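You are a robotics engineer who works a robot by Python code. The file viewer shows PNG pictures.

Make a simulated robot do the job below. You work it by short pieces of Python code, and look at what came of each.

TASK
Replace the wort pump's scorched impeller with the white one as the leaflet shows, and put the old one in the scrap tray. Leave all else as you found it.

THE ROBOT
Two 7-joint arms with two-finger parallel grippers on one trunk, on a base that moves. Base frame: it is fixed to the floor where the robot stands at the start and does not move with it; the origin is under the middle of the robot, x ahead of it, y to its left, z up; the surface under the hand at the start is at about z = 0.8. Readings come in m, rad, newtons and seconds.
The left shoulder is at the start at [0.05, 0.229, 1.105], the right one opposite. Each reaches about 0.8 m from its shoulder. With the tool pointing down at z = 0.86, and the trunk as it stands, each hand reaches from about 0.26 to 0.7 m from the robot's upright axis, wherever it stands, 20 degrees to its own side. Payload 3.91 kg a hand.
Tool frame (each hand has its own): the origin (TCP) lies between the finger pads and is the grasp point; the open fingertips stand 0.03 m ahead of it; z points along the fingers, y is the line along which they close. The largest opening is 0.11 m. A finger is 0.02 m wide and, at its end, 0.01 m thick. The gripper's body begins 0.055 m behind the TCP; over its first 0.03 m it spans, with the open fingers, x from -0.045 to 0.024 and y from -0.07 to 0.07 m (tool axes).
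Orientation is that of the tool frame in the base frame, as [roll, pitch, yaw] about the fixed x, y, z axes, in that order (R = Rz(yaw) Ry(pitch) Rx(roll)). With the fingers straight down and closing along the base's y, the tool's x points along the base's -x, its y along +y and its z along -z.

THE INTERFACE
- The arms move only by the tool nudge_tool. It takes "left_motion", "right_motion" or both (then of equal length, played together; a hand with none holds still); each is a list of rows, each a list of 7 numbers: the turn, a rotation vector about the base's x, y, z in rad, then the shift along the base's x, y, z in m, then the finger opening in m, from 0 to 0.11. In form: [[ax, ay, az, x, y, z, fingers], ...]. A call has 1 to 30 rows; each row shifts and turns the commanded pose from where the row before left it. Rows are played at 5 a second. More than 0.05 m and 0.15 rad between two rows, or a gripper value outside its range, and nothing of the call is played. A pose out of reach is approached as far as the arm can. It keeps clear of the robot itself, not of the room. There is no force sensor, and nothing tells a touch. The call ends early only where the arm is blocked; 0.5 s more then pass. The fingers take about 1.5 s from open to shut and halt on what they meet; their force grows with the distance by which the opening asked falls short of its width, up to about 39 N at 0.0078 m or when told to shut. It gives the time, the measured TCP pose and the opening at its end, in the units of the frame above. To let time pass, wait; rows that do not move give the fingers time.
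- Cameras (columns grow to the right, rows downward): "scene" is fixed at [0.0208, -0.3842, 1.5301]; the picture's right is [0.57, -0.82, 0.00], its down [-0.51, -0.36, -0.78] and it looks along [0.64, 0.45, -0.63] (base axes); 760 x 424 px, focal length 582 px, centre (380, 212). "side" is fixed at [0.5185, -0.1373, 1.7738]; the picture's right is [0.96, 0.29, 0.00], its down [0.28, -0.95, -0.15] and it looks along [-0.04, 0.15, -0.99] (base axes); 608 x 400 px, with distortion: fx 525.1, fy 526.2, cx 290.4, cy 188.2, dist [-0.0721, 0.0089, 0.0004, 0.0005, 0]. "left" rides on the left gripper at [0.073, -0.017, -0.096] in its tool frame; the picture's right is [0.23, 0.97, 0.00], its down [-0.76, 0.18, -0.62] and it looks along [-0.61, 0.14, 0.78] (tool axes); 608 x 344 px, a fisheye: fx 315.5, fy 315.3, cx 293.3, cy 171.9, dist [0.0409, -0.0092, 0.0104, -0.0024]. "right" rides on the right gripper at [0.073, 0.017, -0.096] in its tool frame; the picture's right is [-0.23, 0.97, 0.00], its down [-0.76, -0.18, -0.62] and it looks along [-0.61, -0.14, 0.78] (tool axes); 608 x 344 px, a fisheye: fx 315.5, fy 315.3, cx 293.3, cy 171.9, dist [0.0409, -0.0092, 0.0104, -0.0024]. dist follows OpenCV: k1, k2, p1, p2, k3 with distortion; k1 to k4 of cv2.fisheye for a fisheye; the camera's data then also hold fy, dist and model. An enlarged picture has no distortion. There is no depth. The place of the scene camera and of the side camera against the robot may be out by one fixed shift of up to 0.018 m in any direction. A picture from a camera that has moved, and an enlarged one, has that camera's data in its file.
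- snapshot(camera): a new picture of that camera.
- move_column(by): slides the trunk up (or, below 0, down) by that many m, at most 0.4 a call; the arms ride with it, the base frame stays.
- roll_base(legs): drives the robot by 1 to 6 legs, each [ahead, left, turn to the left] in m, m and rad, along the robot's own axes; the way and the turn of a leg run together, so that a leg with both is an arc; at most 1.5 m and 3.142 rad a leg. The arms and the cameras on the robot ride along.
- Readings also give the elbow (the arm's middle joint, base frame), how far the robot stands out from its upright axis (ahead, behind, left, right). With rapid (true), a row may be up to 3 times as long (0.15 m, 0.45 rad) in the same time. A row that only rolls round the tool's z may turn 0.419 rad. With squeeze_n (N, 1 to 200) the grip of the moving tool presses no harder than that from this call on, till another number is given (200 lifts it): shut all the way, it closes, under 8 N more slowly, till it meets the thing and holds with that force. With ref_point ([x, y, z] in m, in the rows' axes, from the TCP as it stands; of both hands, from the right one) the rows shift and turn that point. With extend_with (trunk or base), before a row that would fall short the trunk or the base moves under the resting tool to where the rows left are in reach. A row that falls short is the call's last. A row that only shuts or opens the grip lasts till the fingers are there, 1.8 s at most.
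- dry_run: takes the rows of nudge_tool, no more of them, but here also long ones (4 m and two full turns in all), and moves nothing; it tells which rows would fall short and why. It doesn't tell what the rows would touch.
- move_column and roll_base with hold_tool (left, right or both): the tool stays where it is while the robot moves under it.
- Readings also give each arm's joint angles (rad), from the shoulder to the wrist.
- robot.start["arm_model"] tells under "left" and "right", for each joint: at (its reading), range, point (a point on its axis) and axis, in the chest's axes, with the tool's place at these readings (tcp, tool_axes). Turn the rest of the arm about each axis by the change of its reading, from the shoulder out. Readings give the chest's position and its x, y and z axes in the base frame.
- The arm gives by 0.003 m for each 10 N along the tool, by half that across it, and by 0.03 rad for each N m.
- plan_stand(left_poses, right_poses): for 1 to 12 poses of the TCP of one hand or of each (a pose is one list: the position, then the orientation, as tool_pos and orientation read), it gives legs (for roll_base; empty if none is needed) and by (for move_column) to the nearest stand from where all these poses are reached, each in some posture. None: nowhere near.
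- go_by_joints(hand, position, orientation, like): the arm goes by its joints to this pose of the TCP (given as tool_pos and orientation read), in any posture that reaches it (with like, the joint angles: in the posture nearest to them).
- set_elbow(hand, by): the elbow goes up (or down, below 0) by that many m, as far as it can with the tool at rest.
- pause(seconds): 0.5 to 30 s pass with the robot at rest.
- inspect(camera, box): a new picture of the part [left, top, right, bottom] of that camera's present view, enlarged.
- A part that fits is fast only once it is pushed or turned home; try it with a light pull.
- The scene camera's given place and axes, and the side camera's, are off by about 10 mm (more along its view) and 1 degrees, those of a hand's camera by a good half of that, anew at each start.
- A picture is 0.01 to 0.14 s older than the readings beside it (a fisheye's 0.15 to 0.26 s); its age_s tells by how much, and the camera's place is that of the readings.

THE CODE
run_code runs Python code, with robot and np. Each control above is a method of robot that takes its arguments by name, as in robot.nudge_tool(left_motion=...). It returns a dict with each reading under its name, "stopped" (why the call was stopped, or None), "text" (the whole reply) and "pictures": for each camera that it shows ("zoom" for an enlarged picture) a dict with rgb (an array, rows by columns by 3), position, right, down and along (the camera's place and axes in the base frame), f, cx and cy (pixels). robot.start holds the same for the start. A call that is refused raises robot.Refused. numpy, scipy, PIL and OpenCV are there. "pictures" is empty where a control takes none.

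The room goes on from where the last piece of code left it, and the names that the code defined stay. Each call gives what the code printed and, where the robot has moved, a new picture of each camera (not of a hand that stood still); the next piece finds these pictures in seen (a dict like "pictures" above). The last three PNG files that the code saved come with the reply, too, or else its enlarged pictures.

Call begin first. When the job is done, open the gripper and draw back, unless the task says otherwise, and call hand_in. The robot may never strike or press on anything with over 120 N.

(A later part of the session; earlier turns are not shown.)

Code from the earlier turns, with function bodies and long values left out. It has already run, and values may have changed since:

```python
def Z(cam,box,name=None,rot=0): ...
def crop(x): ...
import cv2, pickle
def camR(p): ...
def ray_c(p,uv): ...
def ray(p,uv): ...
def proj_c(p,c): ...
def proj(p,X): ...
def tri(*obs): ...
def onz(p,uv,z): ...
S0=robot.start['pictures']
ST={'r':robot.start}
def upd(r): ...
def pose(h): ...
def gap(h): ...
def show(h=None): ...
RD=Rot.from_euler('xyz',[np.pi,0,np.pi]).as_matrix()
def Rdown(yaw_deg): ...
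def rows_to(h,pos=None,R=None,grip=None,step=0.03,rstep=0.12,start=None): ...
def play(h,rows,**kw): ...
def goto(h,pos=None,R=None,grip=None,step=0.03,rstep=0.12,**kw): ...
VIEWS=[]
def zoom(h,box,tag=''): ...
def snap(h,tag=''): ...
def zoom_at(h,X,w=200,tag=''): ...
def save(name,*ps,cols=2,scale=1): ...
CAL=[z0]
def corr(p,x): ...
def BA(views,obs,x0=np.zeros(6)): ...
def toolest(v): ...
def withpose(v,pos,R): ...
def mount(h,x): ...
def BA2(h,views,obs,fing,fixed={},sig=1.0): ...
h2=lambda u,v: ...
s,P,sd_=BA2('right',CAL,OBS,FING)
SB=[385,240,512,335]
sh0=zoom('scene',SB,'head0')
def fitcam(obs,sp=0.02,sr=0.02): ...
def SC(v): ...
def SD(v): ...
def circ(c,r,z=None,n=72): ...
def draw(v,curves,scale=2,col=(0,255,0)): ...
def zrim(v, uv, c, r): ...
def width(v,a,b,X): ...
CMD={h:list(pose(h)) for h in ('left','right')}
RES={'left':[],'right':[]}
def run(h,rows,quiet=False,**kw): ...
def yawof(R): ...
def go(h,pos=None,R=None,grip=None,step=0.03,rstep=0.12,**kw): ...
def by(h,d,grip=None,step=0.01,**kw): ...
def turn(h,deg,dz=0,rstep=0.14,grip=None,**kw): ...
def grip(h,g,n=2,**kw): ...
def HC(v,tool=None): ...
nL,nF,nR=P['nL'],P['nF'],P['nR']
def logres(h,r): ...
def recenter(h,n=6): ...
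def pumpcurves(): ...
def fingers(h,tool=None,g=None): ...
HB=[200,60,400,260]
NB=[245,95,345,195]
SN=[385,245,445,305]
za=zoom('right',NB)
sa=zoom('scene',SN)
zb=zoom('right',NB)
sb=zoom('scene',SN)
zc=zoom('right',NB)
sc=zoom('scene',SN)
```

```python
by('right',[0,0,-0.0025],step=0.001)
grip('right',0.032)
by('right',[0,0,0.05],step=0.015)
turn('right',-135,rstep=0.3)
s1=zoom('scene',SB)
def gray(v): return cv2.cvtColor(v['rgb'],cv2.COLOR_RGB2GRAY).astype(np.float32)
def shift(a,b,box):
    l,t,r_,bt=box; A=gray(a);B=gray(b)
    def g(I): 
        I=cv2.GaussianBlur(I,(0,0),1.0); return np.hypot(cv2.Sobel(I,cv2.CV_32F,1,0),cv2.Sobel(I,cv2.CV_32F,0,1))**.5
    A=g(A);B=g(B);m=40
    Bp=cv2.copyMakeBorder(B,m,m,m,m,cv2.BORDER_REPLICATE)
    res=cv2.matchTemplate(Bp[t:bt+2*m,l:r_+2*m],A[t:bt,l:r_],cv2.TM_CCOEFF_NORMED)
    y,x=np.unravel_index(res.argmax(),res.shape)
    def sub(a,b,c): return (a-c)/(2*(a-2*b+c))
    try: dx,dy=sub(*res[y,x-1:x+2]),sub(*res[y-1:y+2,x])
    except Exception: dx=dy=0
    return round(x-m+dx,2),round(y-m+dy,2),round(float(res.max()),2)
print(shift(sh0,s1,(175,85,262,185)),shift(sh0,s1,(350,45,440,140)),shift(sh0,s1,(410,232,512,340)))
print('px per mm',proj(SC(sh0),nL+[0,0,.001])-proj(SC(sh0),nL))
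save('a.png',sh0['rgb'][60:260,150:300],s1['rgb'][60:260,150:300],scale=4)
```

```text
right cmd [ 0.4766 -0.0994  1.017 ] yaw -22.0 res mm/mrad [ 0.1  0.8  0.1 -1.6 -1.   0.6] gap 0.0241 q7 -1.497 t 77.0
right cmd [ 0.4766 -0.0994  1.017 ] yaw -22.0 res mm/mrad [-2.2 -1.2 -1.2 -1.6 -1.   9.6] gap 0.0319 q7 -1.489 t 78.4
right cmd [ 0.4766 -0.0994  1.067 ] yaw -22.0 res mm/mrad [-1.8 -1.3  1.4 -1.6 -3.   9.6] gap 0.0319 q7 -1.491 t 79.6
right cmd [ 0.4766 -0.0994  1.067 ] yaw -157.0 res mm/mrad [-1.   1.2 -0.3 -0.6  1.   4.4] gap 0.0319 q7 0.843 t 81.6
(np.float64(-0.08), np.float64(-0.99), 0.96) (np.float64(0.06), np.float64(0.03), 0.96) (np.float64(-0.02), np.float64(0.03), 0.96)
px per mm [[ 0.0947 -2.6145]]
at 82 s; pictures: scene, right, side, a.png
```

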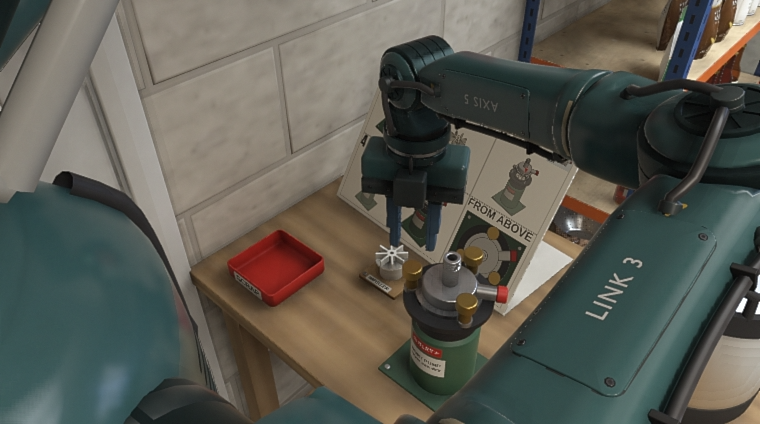

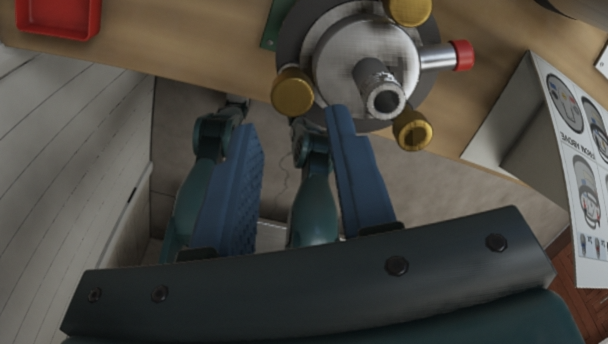

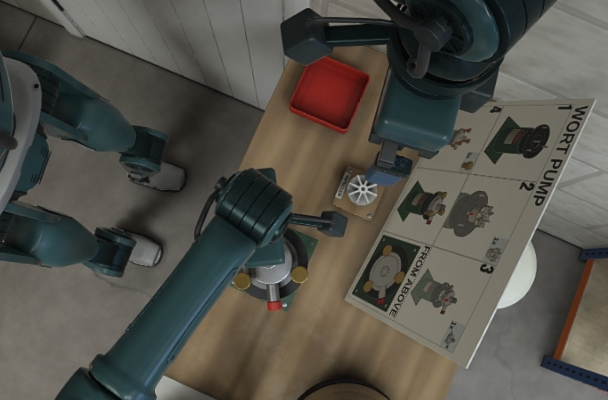

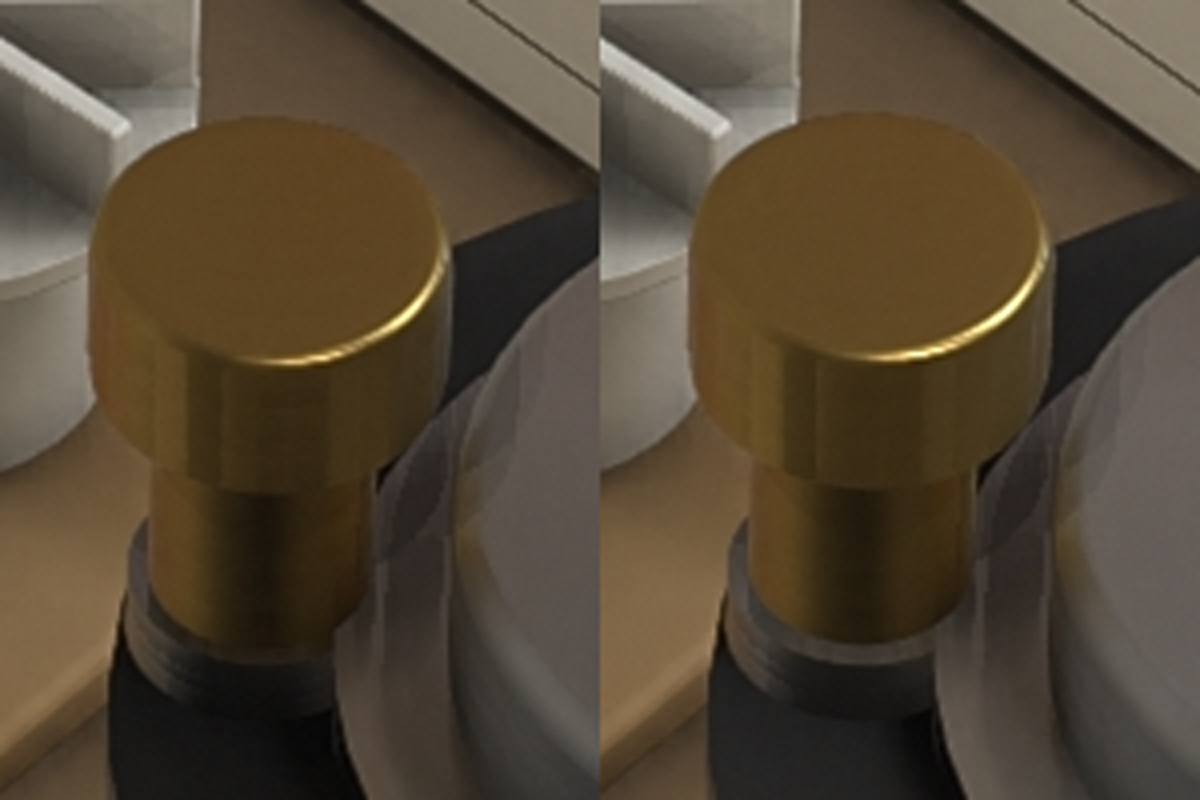

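```python
def q7(h): return ST['r'][h+'_joint angles'][6]
def wind(h,q,rstep=0.35):
    d=np.degrees(q7(h)-q)*(1 if h=='right' else -1)
    if abs(d)>1: turn(h,d,rstep=rstep,quiet=True)
def flow(a,b):
    A=cv2.cvtColor(a['rgb'],cv2.COLOR_RGB2GRAY);B=cv2.cvtColor(b['rgb'],cv2.COLOR_RGB2GRAY)
    hsv=cv2.cvtColor(a['rgb'],cv2.COLOR_RGB2HSV); m=np.zeros(A.shape,np.uint8); m[:150]=255
    pts=cv2.goodFeaturesToTrack(A,60,0.02,8,mask=m)
    q,st,_=cv2.calcOpticalFlowPyrLK(A,B,pts,None); d=(q-pts)[st[:,0]==1,0]
    return float(np.median(np.linalg.norm(d,axis=1)))
FB=[170,10,420,260]
def pulltest(h,d=0.0025):
    a=zoom(h,FB); z0_=pose(h)[0][2]
    by(h,[0,0,d],step=0.001,quiet=True)
    b=zoom(h,FB); f=flow(a,b); print('  pull: picture moved %.2f px, z moved %.1f mm'%(f,(pose(h)[0][2]-z0_)*1000))
    return f
PITCH=0.0008; ZG=1.0165
TURNS={'nL':225.}
def unscrew(n,deg=320,q0=2.8):
    h='right'; c=P[n]; rise=TURNS.get(n,0)/360*PITCH
    go(h,[c[0],c[1],1.062],grip=0.034,quiet=True); wind(h,q0)
    go(h,[c[0],c[1],ZG+rise],step=0.012,quiet=True)
    grip(h,0.0,squeeze_n=39,quiet=True); g0=gap(h)
    turn(h,deg,dz=deg/360*PITCH,rstep=0.2); TURNS[n]=TURNS.get(n,0)+deg
    f=pulltest(h); print('  ',n,'turned',TURNS[n],'gap',g0,gap(h))
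    if f>1.5: return True
    by(h,[0,0,-0.0025],step=0.0013,quiet=True); grip(h,0.032,quiet=True); go(h,[c[0],c[1],1.062],step=0.015,quiet=True)
    return False
free=unscrew('nL'); print(free)
s1=zoom('scene',SB); print(shift(sh0,s1,(175,85,262,185)))
```

```text
right cmd [ 0.4766 -0.0994  1.0177] yaw 51.0 res mm/mrad [-2.   0.2  0.9  0.6  3.   1.3] gap 0.0238 q7 -2.775 t 92.0
  pull: picture moved 8.08 px, z moved 0.1 mm
   nL turned 545.0 gap 0.0238 0.0238
True
(np.float64(0.55), np.float64(-3.16), 0.66)
at 93 s; pictures: scene, right, side, 139_zoom.png, 141_zoom.png, 142_zoom.png
```

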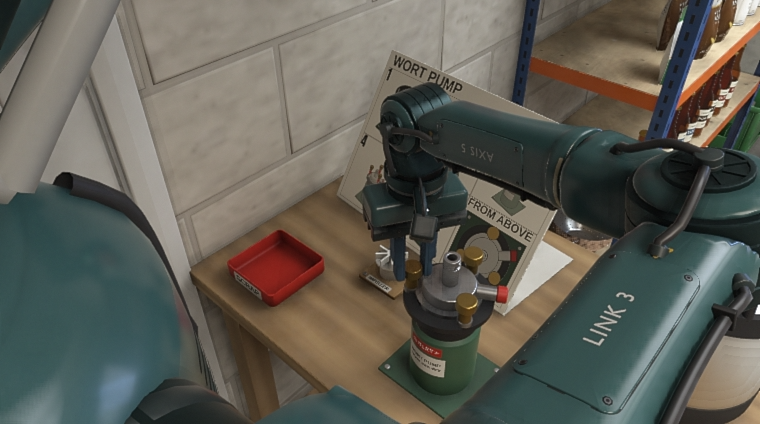

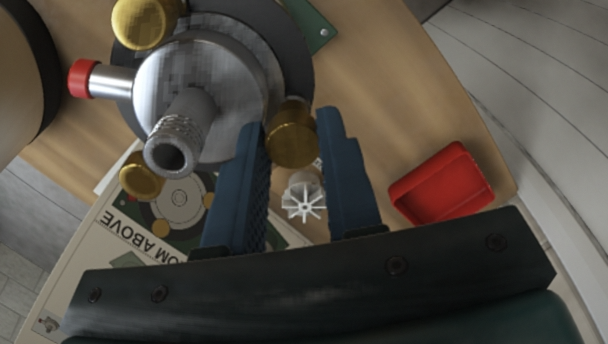

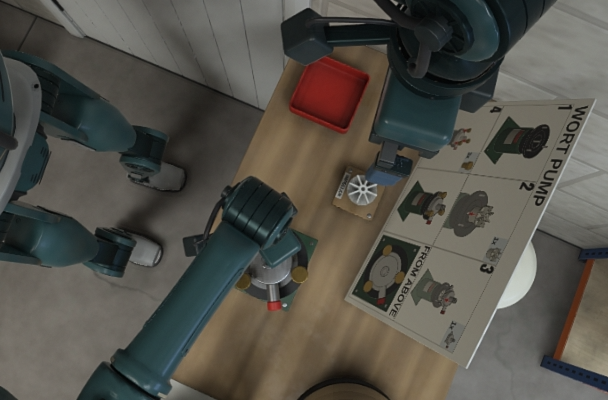

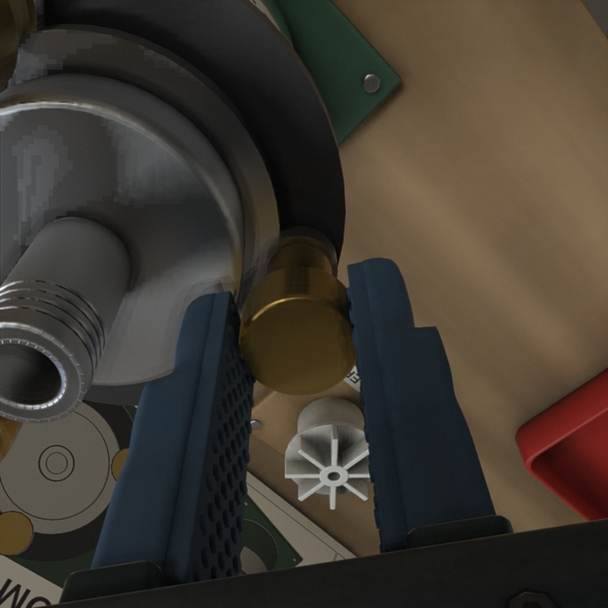

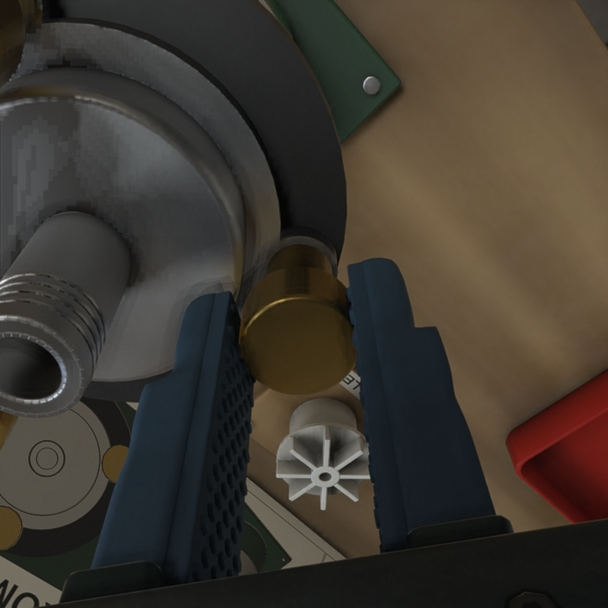

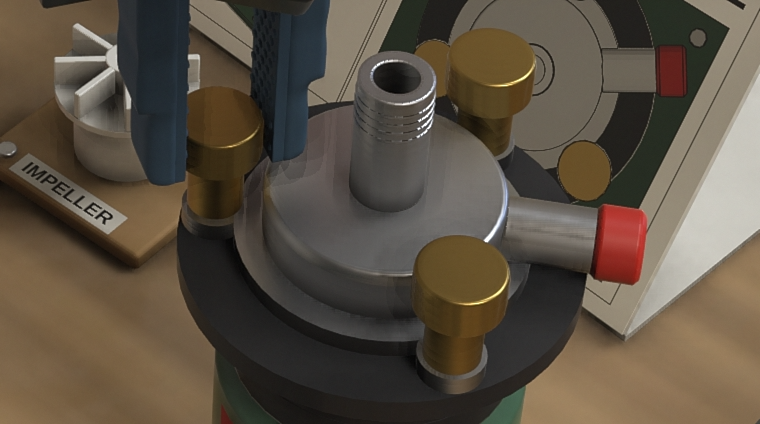

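```python
def pulltest(h,d=0.0025):
    upd(robot.pause(seconds=0.5))
    a=zoom(h,FB); z0_=pose(h)[0][2]
    by(h,[0,0,d],step=0.001,quiet=True); upd(robot.pause(seconds=0.5))
    b=zoom(h,FB); f=flow(a,b); print('  pull: picture moved %.2f px, z moved %.1f mm'%(f,(pose(h)[0][2]-z0_)*1000))
    return f
h='right'
by(h,[0,0,-0.0025],step=0.0013,quiet=True); grip(h,0.032,quiet=True); go(h,[nL[0],nL[1],1.062],step=0.015,quiet=True)
for i in range(3):
    free=unscrew('nL')
    if free: break
print(free)
s1=zoom('scene',SB); print(shift(sh0,s1,(175,85,262,185))); save('a.png',s1,scale=2)
```

```text
right cmd [ 0.4766 -0.0994  1.0184] yaw 51.4 res mm/mrad [ 1.4  0.4 -2.5  2.6  0.   0.3] gap 0.0233 q7 -2.782 t 107.7
  pull: picture moved 0.53 px, z moved 0.0 mm
   nL turned 865.0 gap 0.0233 0.0233
right cmd [ 0.4766 -0.0994  1.0191] yaw 51.2 res mm/mrad [ 1.3  1.4 -1.5  2.6 -0.  -1.6] gap 0.0237 q7 -2.782 t 124.3
  pull: picture moved 0.24 px, z moved 0.0 mm
   nL turned 1185.0 gap 0.0237 0.0237
right cmd [ 0.4766 -0.0994  1.0198] yaw 51.4 res mm/mrad [ 0.1 -0.6 -2.7 -2.6 -1.  -3.5] gap 0.0237 q7 -2.789 t 141.0
  pull: picture moved 3.32 px, z moved 2.1 mm
   nL turned 1505.0 gap 0.0237 0.0237
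True
(np.float64(-0.31), np.float64(-11.35), 0.66)
at 143 s; pictures: scene, side, a.png
```

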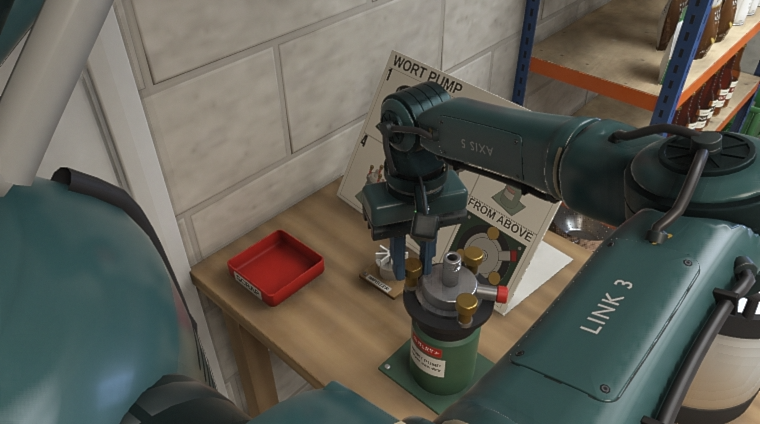

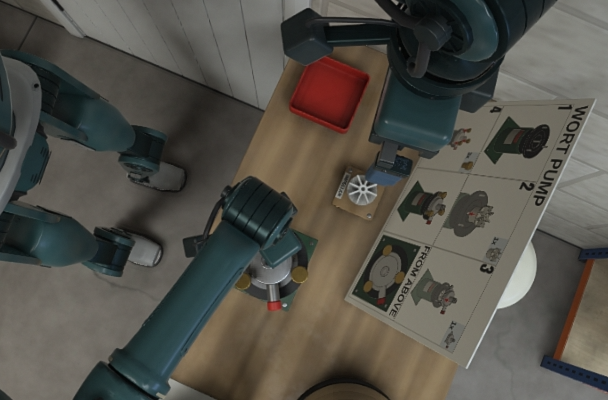

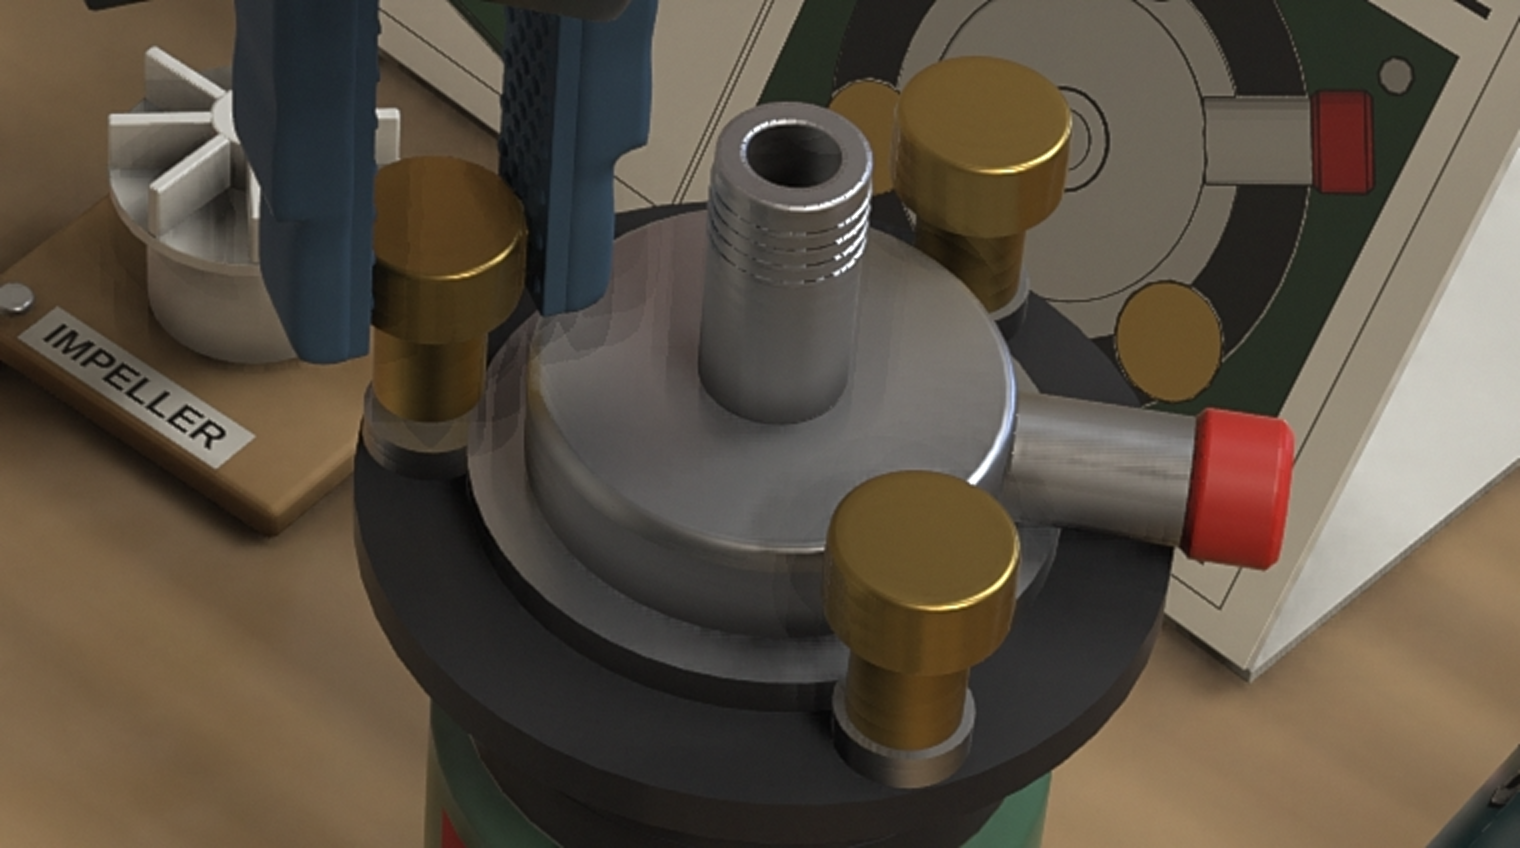

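```python
ims=[]
for i in range(3):
    f=pulltest('right',0.003); s1=zoom('scene',SN); ims.append(s1); print(CMD['right'][0],pose('right')[0],gap('right'))
    if f<1.5: break
ims.append(zoom('right',NB))
save('a.png',*ims)
```

```text
pull: picture moved 9.63 px, z moved 2.9 mm
[ 0.4766 -0.0994  1.0253] [ 0.4776 -0.0996  1.022 ] 0.0237
  pull: picture moved 5.08 px, z moved 3.2 mm
[ 0.4766 -0.0994  1.0283] [ 0.4772 -0.099   1.0252] 0.0237
  pull: picture moved 6.57 px, z moved 5.0 mm
[ 0.4766 -0.0994  1.0313] [ 0.4775 -0.0987  1.0301] 0.0237
at 149 s; pictures: scene, right, side, a.png
```

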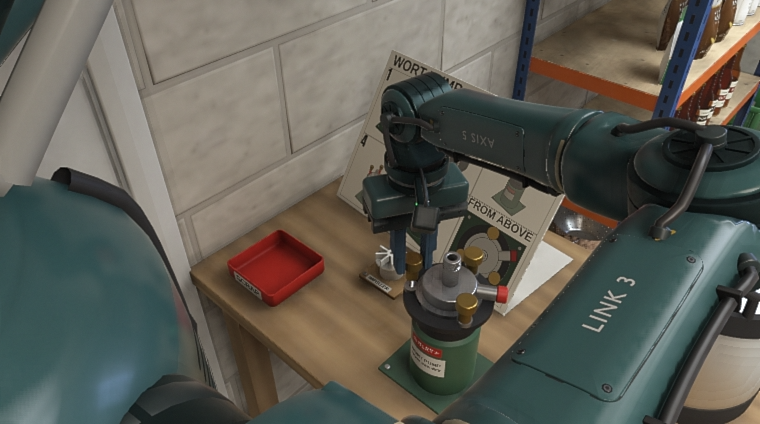

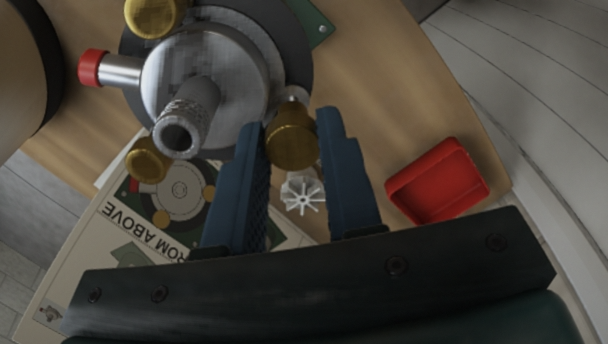

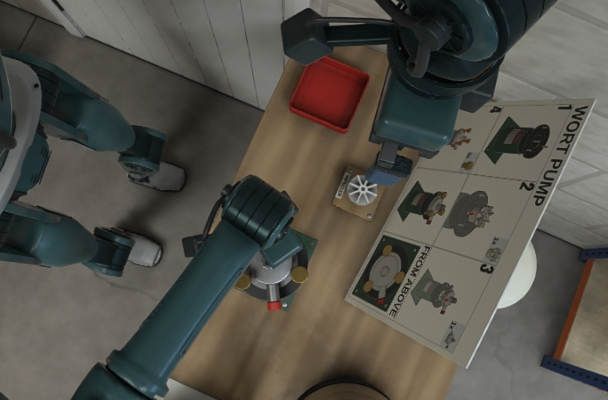

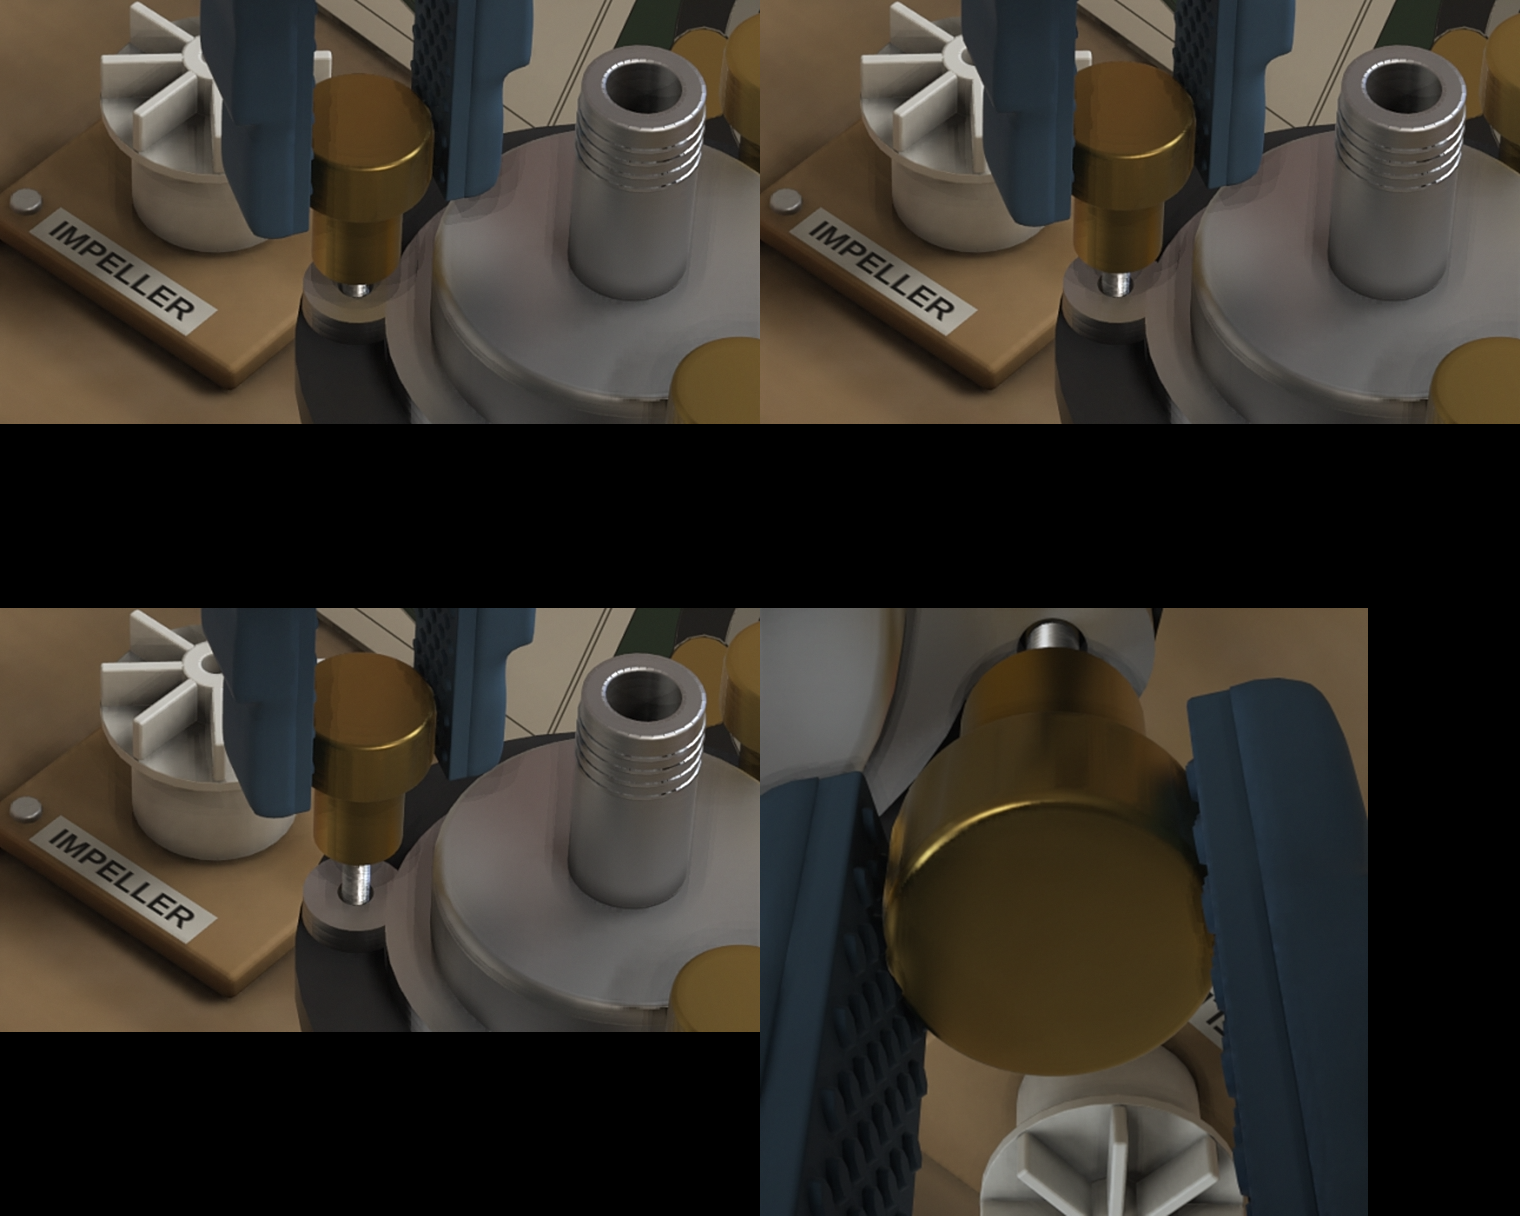

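```python
go('right',[nL[0],nL[1],1.045],step=0.004); go('right',[nL[0],nL[1],1.10],step=0.015)
s1=zoom('scene',SB); save('a.png',s1,scale=2)
print('stand corner',tri((HC(CAL[2]),(218,521)),(HC(CAL[3]),(452,498))),tri((HC(CAL[2]),(8,398)),(HC(CAL[3]),(244,541))))
v=[x for x in VIEWS if x.get('dist') is not None and x['cam']=='right']
va,vb=v[0],v[4]
print('stand top',tri((HC(va),(150,113)),(HC(vb),(468,25))))
for uv in [(270,600),(350,527),(500,600)]: print('keg foot',onz(HC(CAL[2]),uv,0.8))
print('keg',onz(SC(S0['scene']),(597,345),0.8))
print('red cap',tri((HC(CAL[2]),(313,461)),(HC(CAL[1]),(114,311))))
for uv in [(190,0),(0,375)]: print('edge',onz(HC(CAL[2]),uv,0.8))
save('b.png',va,vb,scale=1)
```

```text
right cmd [ 0.4766 -0.0994  1.045 ] yaw 51.4 res mm/mrad [ 0.2 -0.8 -2.3 -2.6  1.  -2.5] gap 0.0237 q7 -2.794 t 149.9
right cmd [ 0.4766 -0.0994  1.1   ] yaw 51.4 res mm/mrad [ 1.1 -0.6 -3.4 -2.6  1.  -2.5] gap 0.0237 q7 -2.812 t 151.1
stand corner (array([ 0.5346, -0.4145,  0.7963]), [0.0002, 0.0002]) (array([ 0.3464, -0.3834,  0.8007]), [0.0012, 0.0012])
stand top (array([ 0.5314, -0.4133,  0.8002]), [0.0007, 0.0007])
keg foot [ 0.6186 -0.4759  0.8   ]
keg foot [ 0.6379 -0.3564  0.8   ]
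keg foot [ 0.813  -0.3577  0.8   ]
keg [ 0.6685 -0.3091  0.8   ]
red cap (array([ 0.5239, -0.21  ,  0.9765]), [0.0023, 0.0023])
edge [ 0.373  -0.0906  0.8   ]
edge [ 0.3364 -0.3691  0.8   ]
at 151 s; pictures: scene, right, side, a.png, b.png
```

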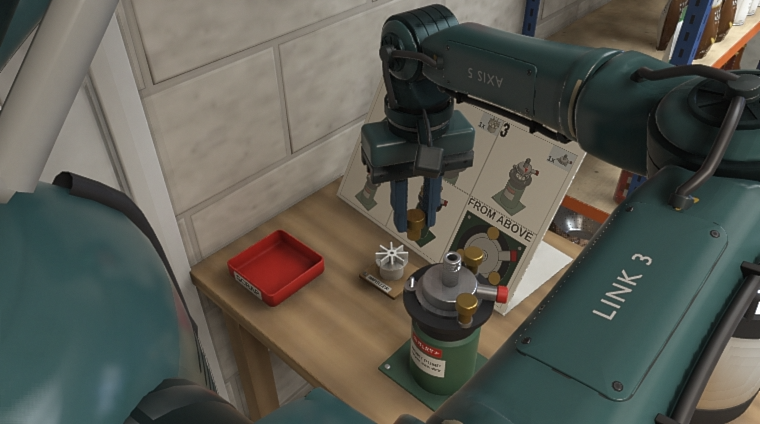

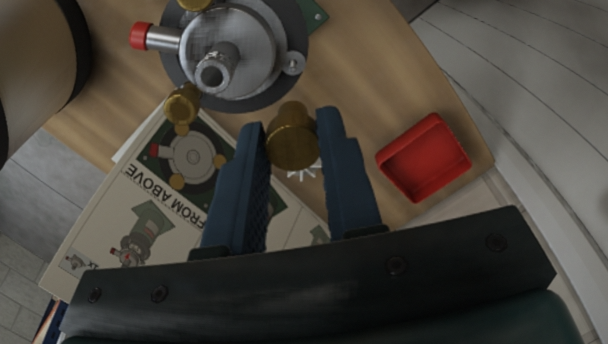

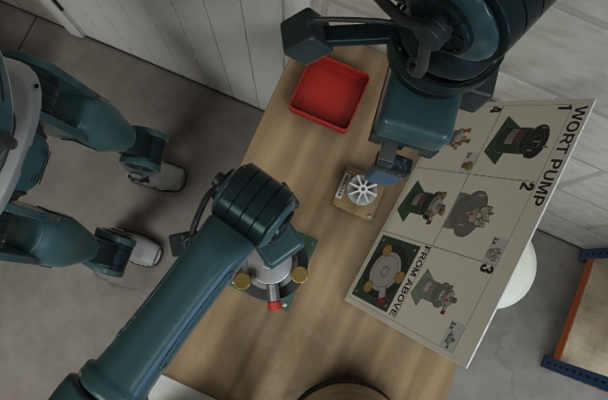

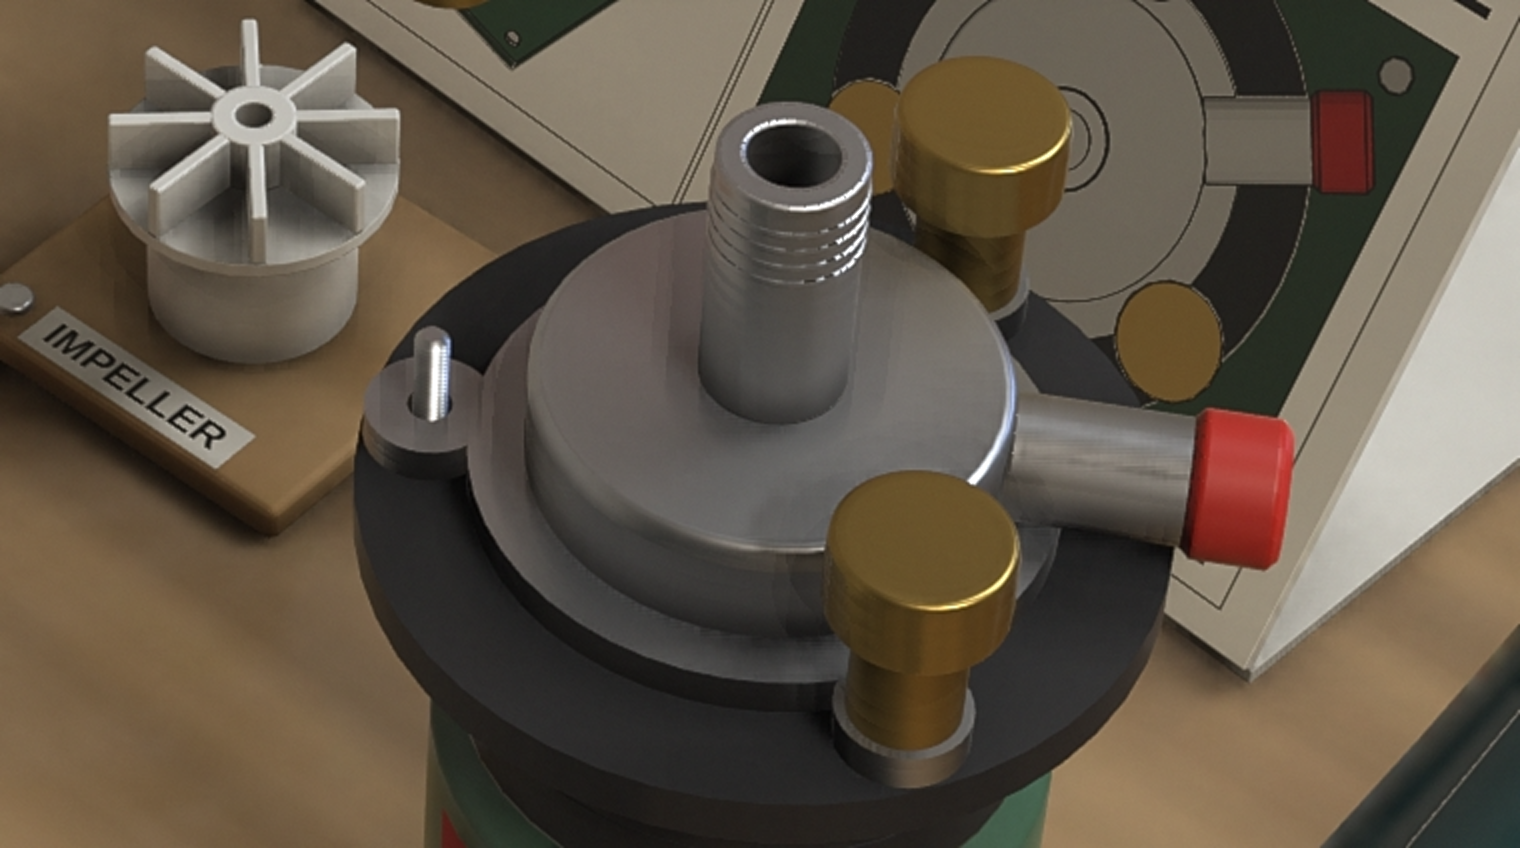

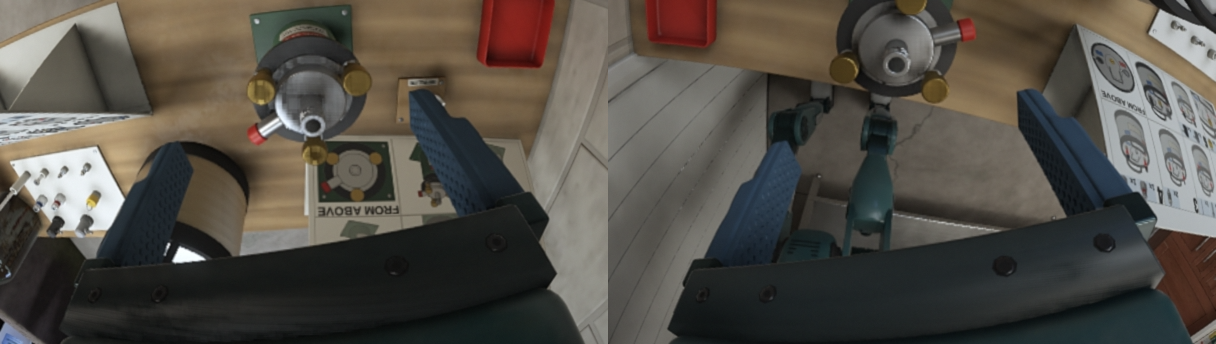

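```python
go('left',[0.58,0.09,1.347],RD,step=0.02); print(ST['r']['left_elbow'])
go('left',[0.58,0.17,1.347],step=0.02); print(ST['r']['left_elbow'],ST['r']['stands out'])
go('right',[0.48,-0.06,1.09],Rdown(0)); 
go('right',[0.505,0.02,1.06]); 
r=robot.dry_run(right_motion=rows_to('right',[0.505,0.02,0.85],step=0.03,start=CMD['right'])); print(r['text'])
r=robot.dry_run(right_motion=rows_to('right',[0.425,0.03,0.85],step=0.03,start=CMD['right'])); print(r['text'])
print(ST['r']['right_elbow'],ST['r']['right_joint angles'])
```

```text
left cmd [0.58  0.09  1.347] yaw -0.0 res mm/mrad [ 2.9  1.4 -0.7  0.6  2.   0.6] gap 0.11 q7 -2.752 t 152.4
[0.3187, 0.1799, 1.4144]
left cmd [0.58  0.17  1.347] yaw -0.0 res mm/mrad [ 0.   0.4 -1.1  0.6  2.   0.6] gap 0.11 q7 -2.883 t 153.7
[0.3094, 0.2227, 1.413] [0.616, 0.295, 0.384, 0.337]
right cmd [ 0.48 -0.06  1.09] yaw -0.0 res mm/mrad [ 1.3  0.7 -3.6 -0.6 -1.   0.6] gap 0.0237 q7 -1.915 t 155.8
right cmd [0.505 0.02  1.06 ] yaw -0.0 res mm/mrad [-0.1  1.1 -2.7  1.6  1.  -0.6] gap 0.0237 q7 -2.035 t 156.8
every row is in reach
every row is in reach
[0.3528, -0.236, 1.2894] [1.702, -0.239, -1.85, 0.911, -1.276, 1.408, -2.035]
at 157 s; pictures: scene, right, left, side
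```

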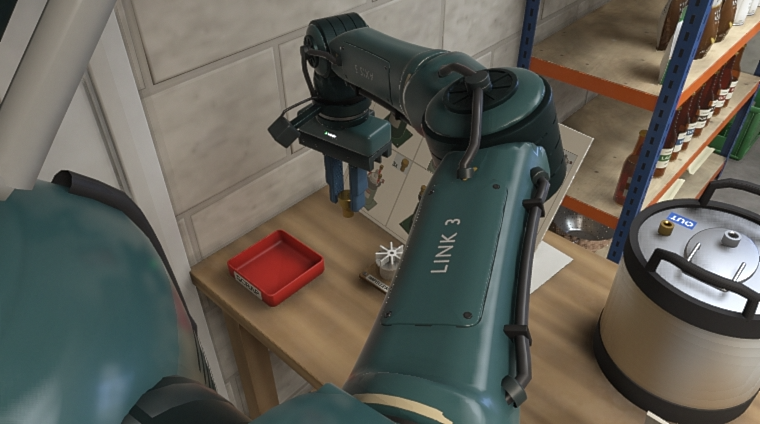

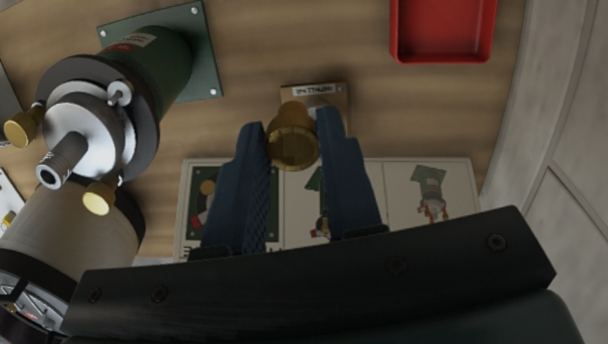

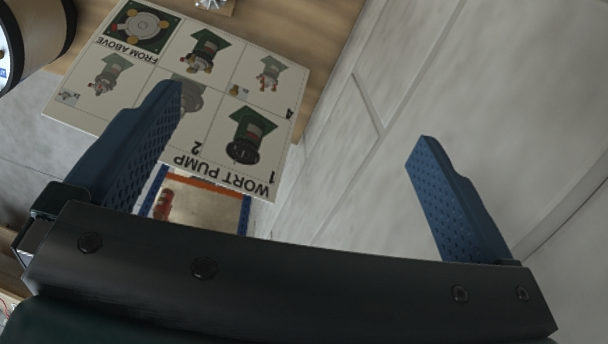

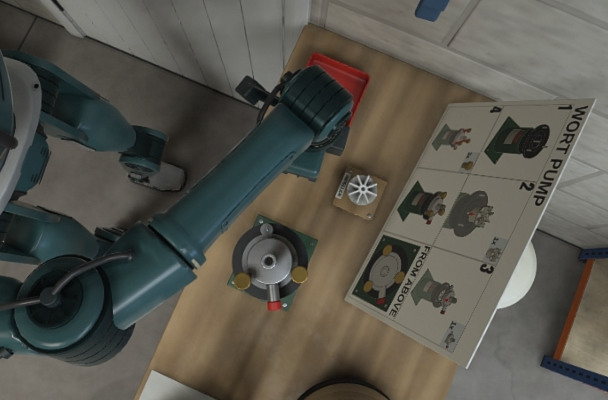

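```python
print((np.array(RES['right'][-52:])[:,2]*1000).round(1))
recenter('right',4)
go('right',[0.50,0.02,0.98]); print(ST['r']['right_elbow'])
go('right',[0.50,0.02,0.92]); print(ST['r']['right_elbow'])
go('right',[0.50,0.02,0.865],step=0.015); print(ST['r']['right_elbow'],ST['r']['chest position'])
```

```text
[-2.9  0.2  0.2  0.2  0.3  0.  -0.4 -2.4  0.1 -1.2  1.4 -0.3 -0.9 -1.4 -1.7 -0.1  0.9 -1.5  0.9 -0.5 -3.1 -3.   1.  -3.1 -1.8 -2.5 -5.  -2.5 -1.2 -0.4 -0.3
 -2.  -1.  -1.6 -1.5 -4.  -1.5 -1.8 -1.1 -1.6 -3.2 -2.  -2.6 -2.7 -2.9 -3.3 -3.1 -1.2 -2.3 -3.4 -3.6 -2.7]
recentred [ 0.6  0.1 -3.  -1.   0.5 -1.3]
right cmd [0.5  0.02 0.98] yaw 0.1 res mm/mrad [-2.1  2.7  1.5 -1.5 -0.5  0.7] gap 0.0237 q7 -2.016 t 157.8
[0.3547, -0.2332, 1.2477]
right cmd [0.5  0.02 0.92] yaw 0.1 res mm/mrad [-1.5  1.6  0.8 -1.5 -0.5  2.9] gap 0.0237 q7 -2.061 t 158.7
[0.3495, -0.2188, 1.2105]
right cmd [0.5   0.02  0.865] yaw 0.1 res mm/mrad [ 0.3  0.2  0.6 -1.5 -0.5  2.9] gap 0.0237 q7 -2.164 t 160.0
[0.3282, -0.2, 1.1706] [0.0101, -0.0996, 1.2562]
at 160 s; pictures: scene, right, side
```

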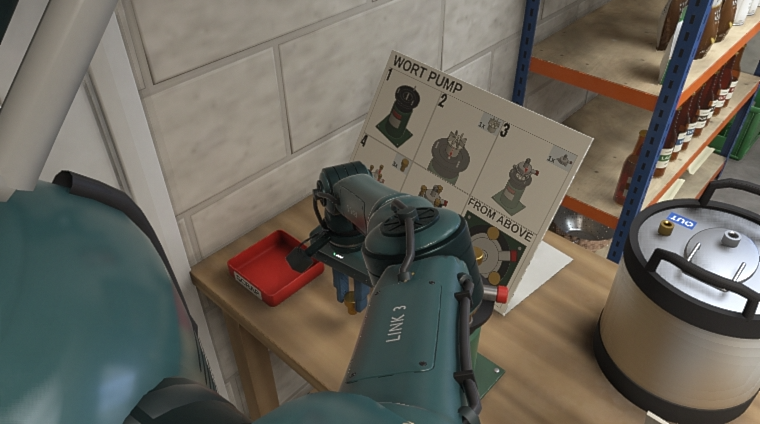

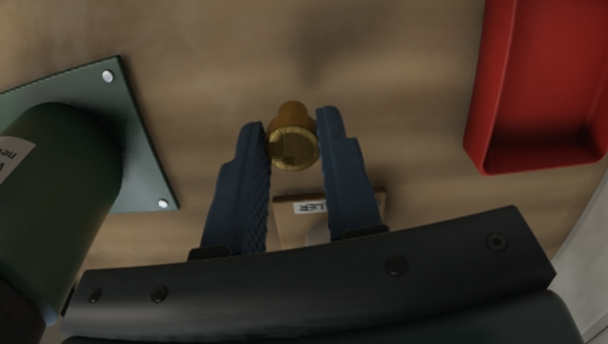

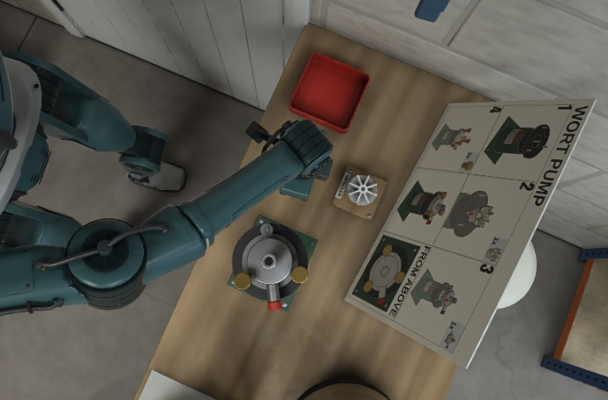

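```python
def szoom_at(X,w=70):
    u,v=proj(SC(S0['scene']),X)[0]; return zoom('scene',[u-w/2,v-w/2,u+w/2,v+w/2])
def boxof(v,X,m=8):
    u=proj(v,X); H,W=v['rgb'].shape[:2]
    return (int(max(0,u[:,0].min()-m)),int(max(0,u[:,1].min()-m)),int(min(W,u[:,0].max()+m)),int(min(H,u[:,1].max()+m)))
go('right',[0.50,0.02,0.854],step=0.004)
a=szoom_at([0.5,0.02,0.82]); ims=[a]
bx=boxof(SC(a),np.vstack([circ([0.5,0.02,0.806],0.008),circ([0.5,0.02,0.836],0.012)]),2)
print('px/mm',proj(SC(a),[0.5,.02,.821])-proj(SC(a),[0.5,.02,.82]))
prev=0
for i in range(6):
    by('right',[0,0,-0.0015]); b=szoom_at([0.5,0.02,0.82]); s=shift(a,b,bx); print(s); ims.append(b)
    if s[1]-prev<1.2: break
    prev=s[1]
save('a.png',ims[0],ims[-1])
```

```text
right cmd [0.5   0.02  0.854] yaw 0.1 res mm/mrad [-2.2  0.1 -1.7 -1.5 -0.5  2.9] gap 0.0237 q7 -2.192 t 161.1
px/mm [[-0.1499 -2.654 ]]
right cmd [0.5    0.02   0.8525] yaw 0.1 res mm/mrad [-2.   0.4 -2.1 -1.5 -0.5  0.7] gap 0.0237 q7 -2.187 t 161.6
(np.float64(-1.26), np.float64(5.17), 0.9)
right cmd [0.5   0.02  0.851] yaw 0.1 res mm/mrad [-1.9  0.2 -0.6 -1.5 -0.5  2.9] gap 0.0237 q7 -2.19 t 162.1
(np.float64(-1.21), np.float64(11.73), 0.83)
right cmd [0.5    0.02   0.8495] yaw 0.1 res mm/mrad [-0.4  0.5 -1.8 -1.5 -0.5  2.9] gap 0.0237 q7 -2.204 t 162.6
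(np.float64(-0.31), np.float64(12.05), 0.39)
at 163 s; pictures: scene, right, side, a.png
```

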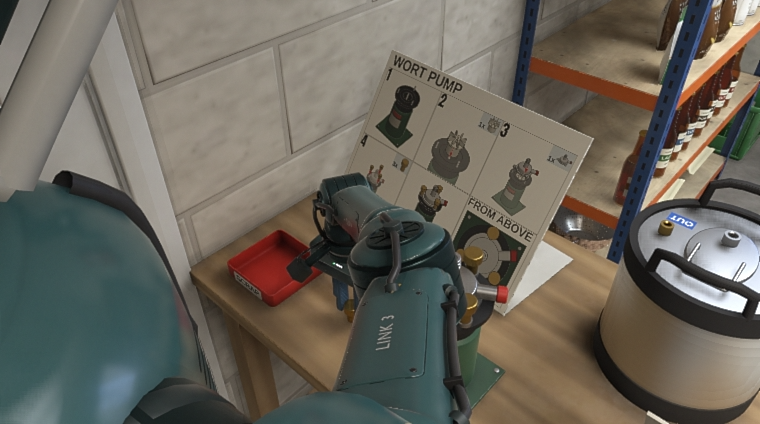

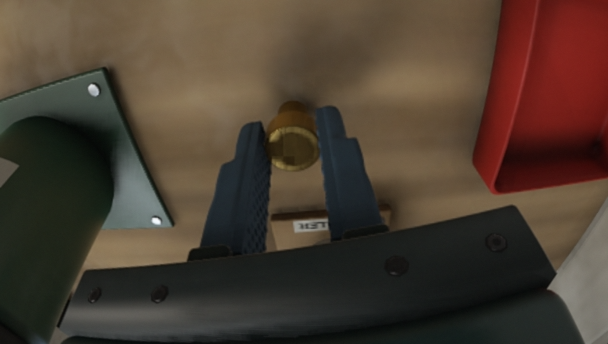

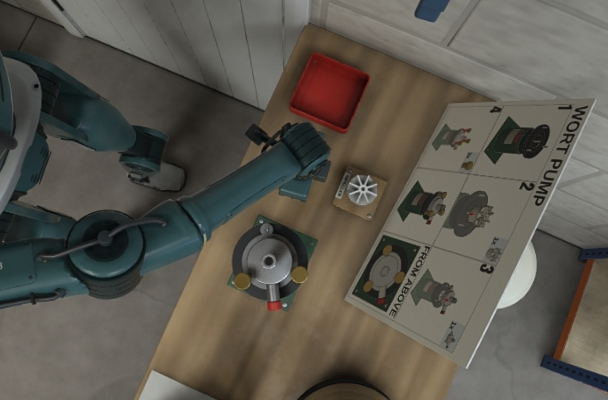

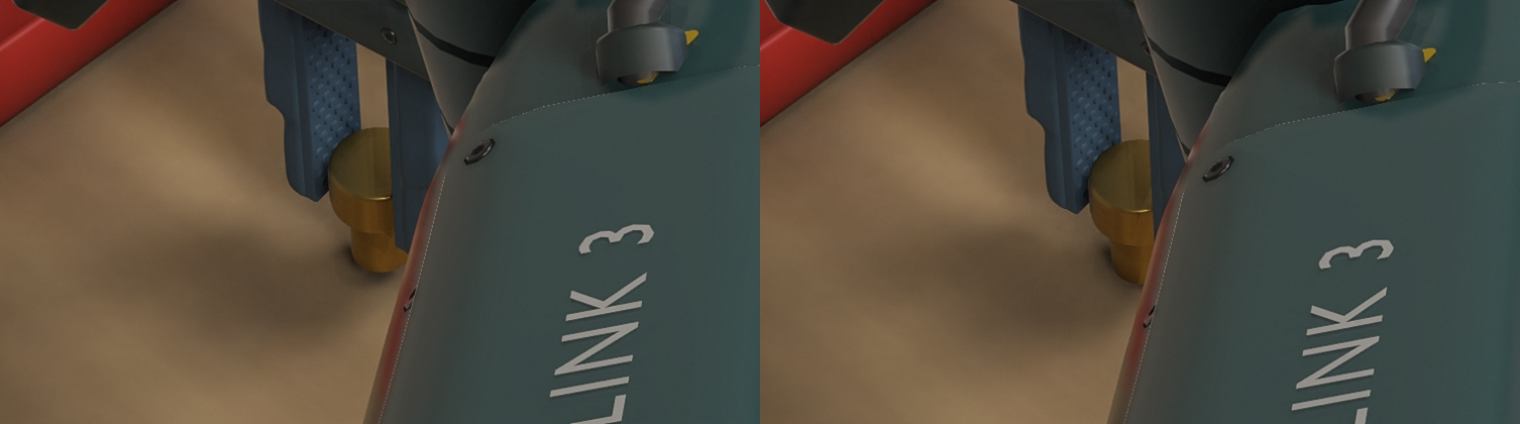

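```python
upd(robot.pause(seconds=0.5))
a=szoom_at([0.5,0.02,0.82]); ha=zoom('right',[60,40,260,240]); za=pose('right')[0]
by('right',[0,0,-0.001]); upd(robot.pause(seconds=0.5))
b=szoom_at([0.5,0.02,0.82]); hb=zoom('right',[60,40,260,240])
print(shift(a,b,(280,150,375,280)),shift(ha,hb,(60,60,330,580)),pose('right')[0]-za, pose('right'))
save('a.png',a,b); save('b.png',ha,zoom('right',NB))
```

```text
right cmd [0.5    0.02   0.8485] yaw 0.1 res mm/mrad [-0.2  0.4 -0.9  0.5 -0.5  2.9] gap 0.0237 q7 -2.208 t 163.6
(np.float64(0.8), np.float64(0.05), 0.96) (np.float64(-0.21), np.float64(-0.83), 0.96) [ 0.0002 -0.0001 -0.0001] (array([0.4998, 0.0204, 0.8476]), array([[-1.    ,  0.0016,  0.001 ],
       [ 0.0016,  1.    ,  0.0006],
       [-0.001 ,  0.0006, -1.    ]]))
at 164 s; pictures: scene, side, a.png, b.png
```

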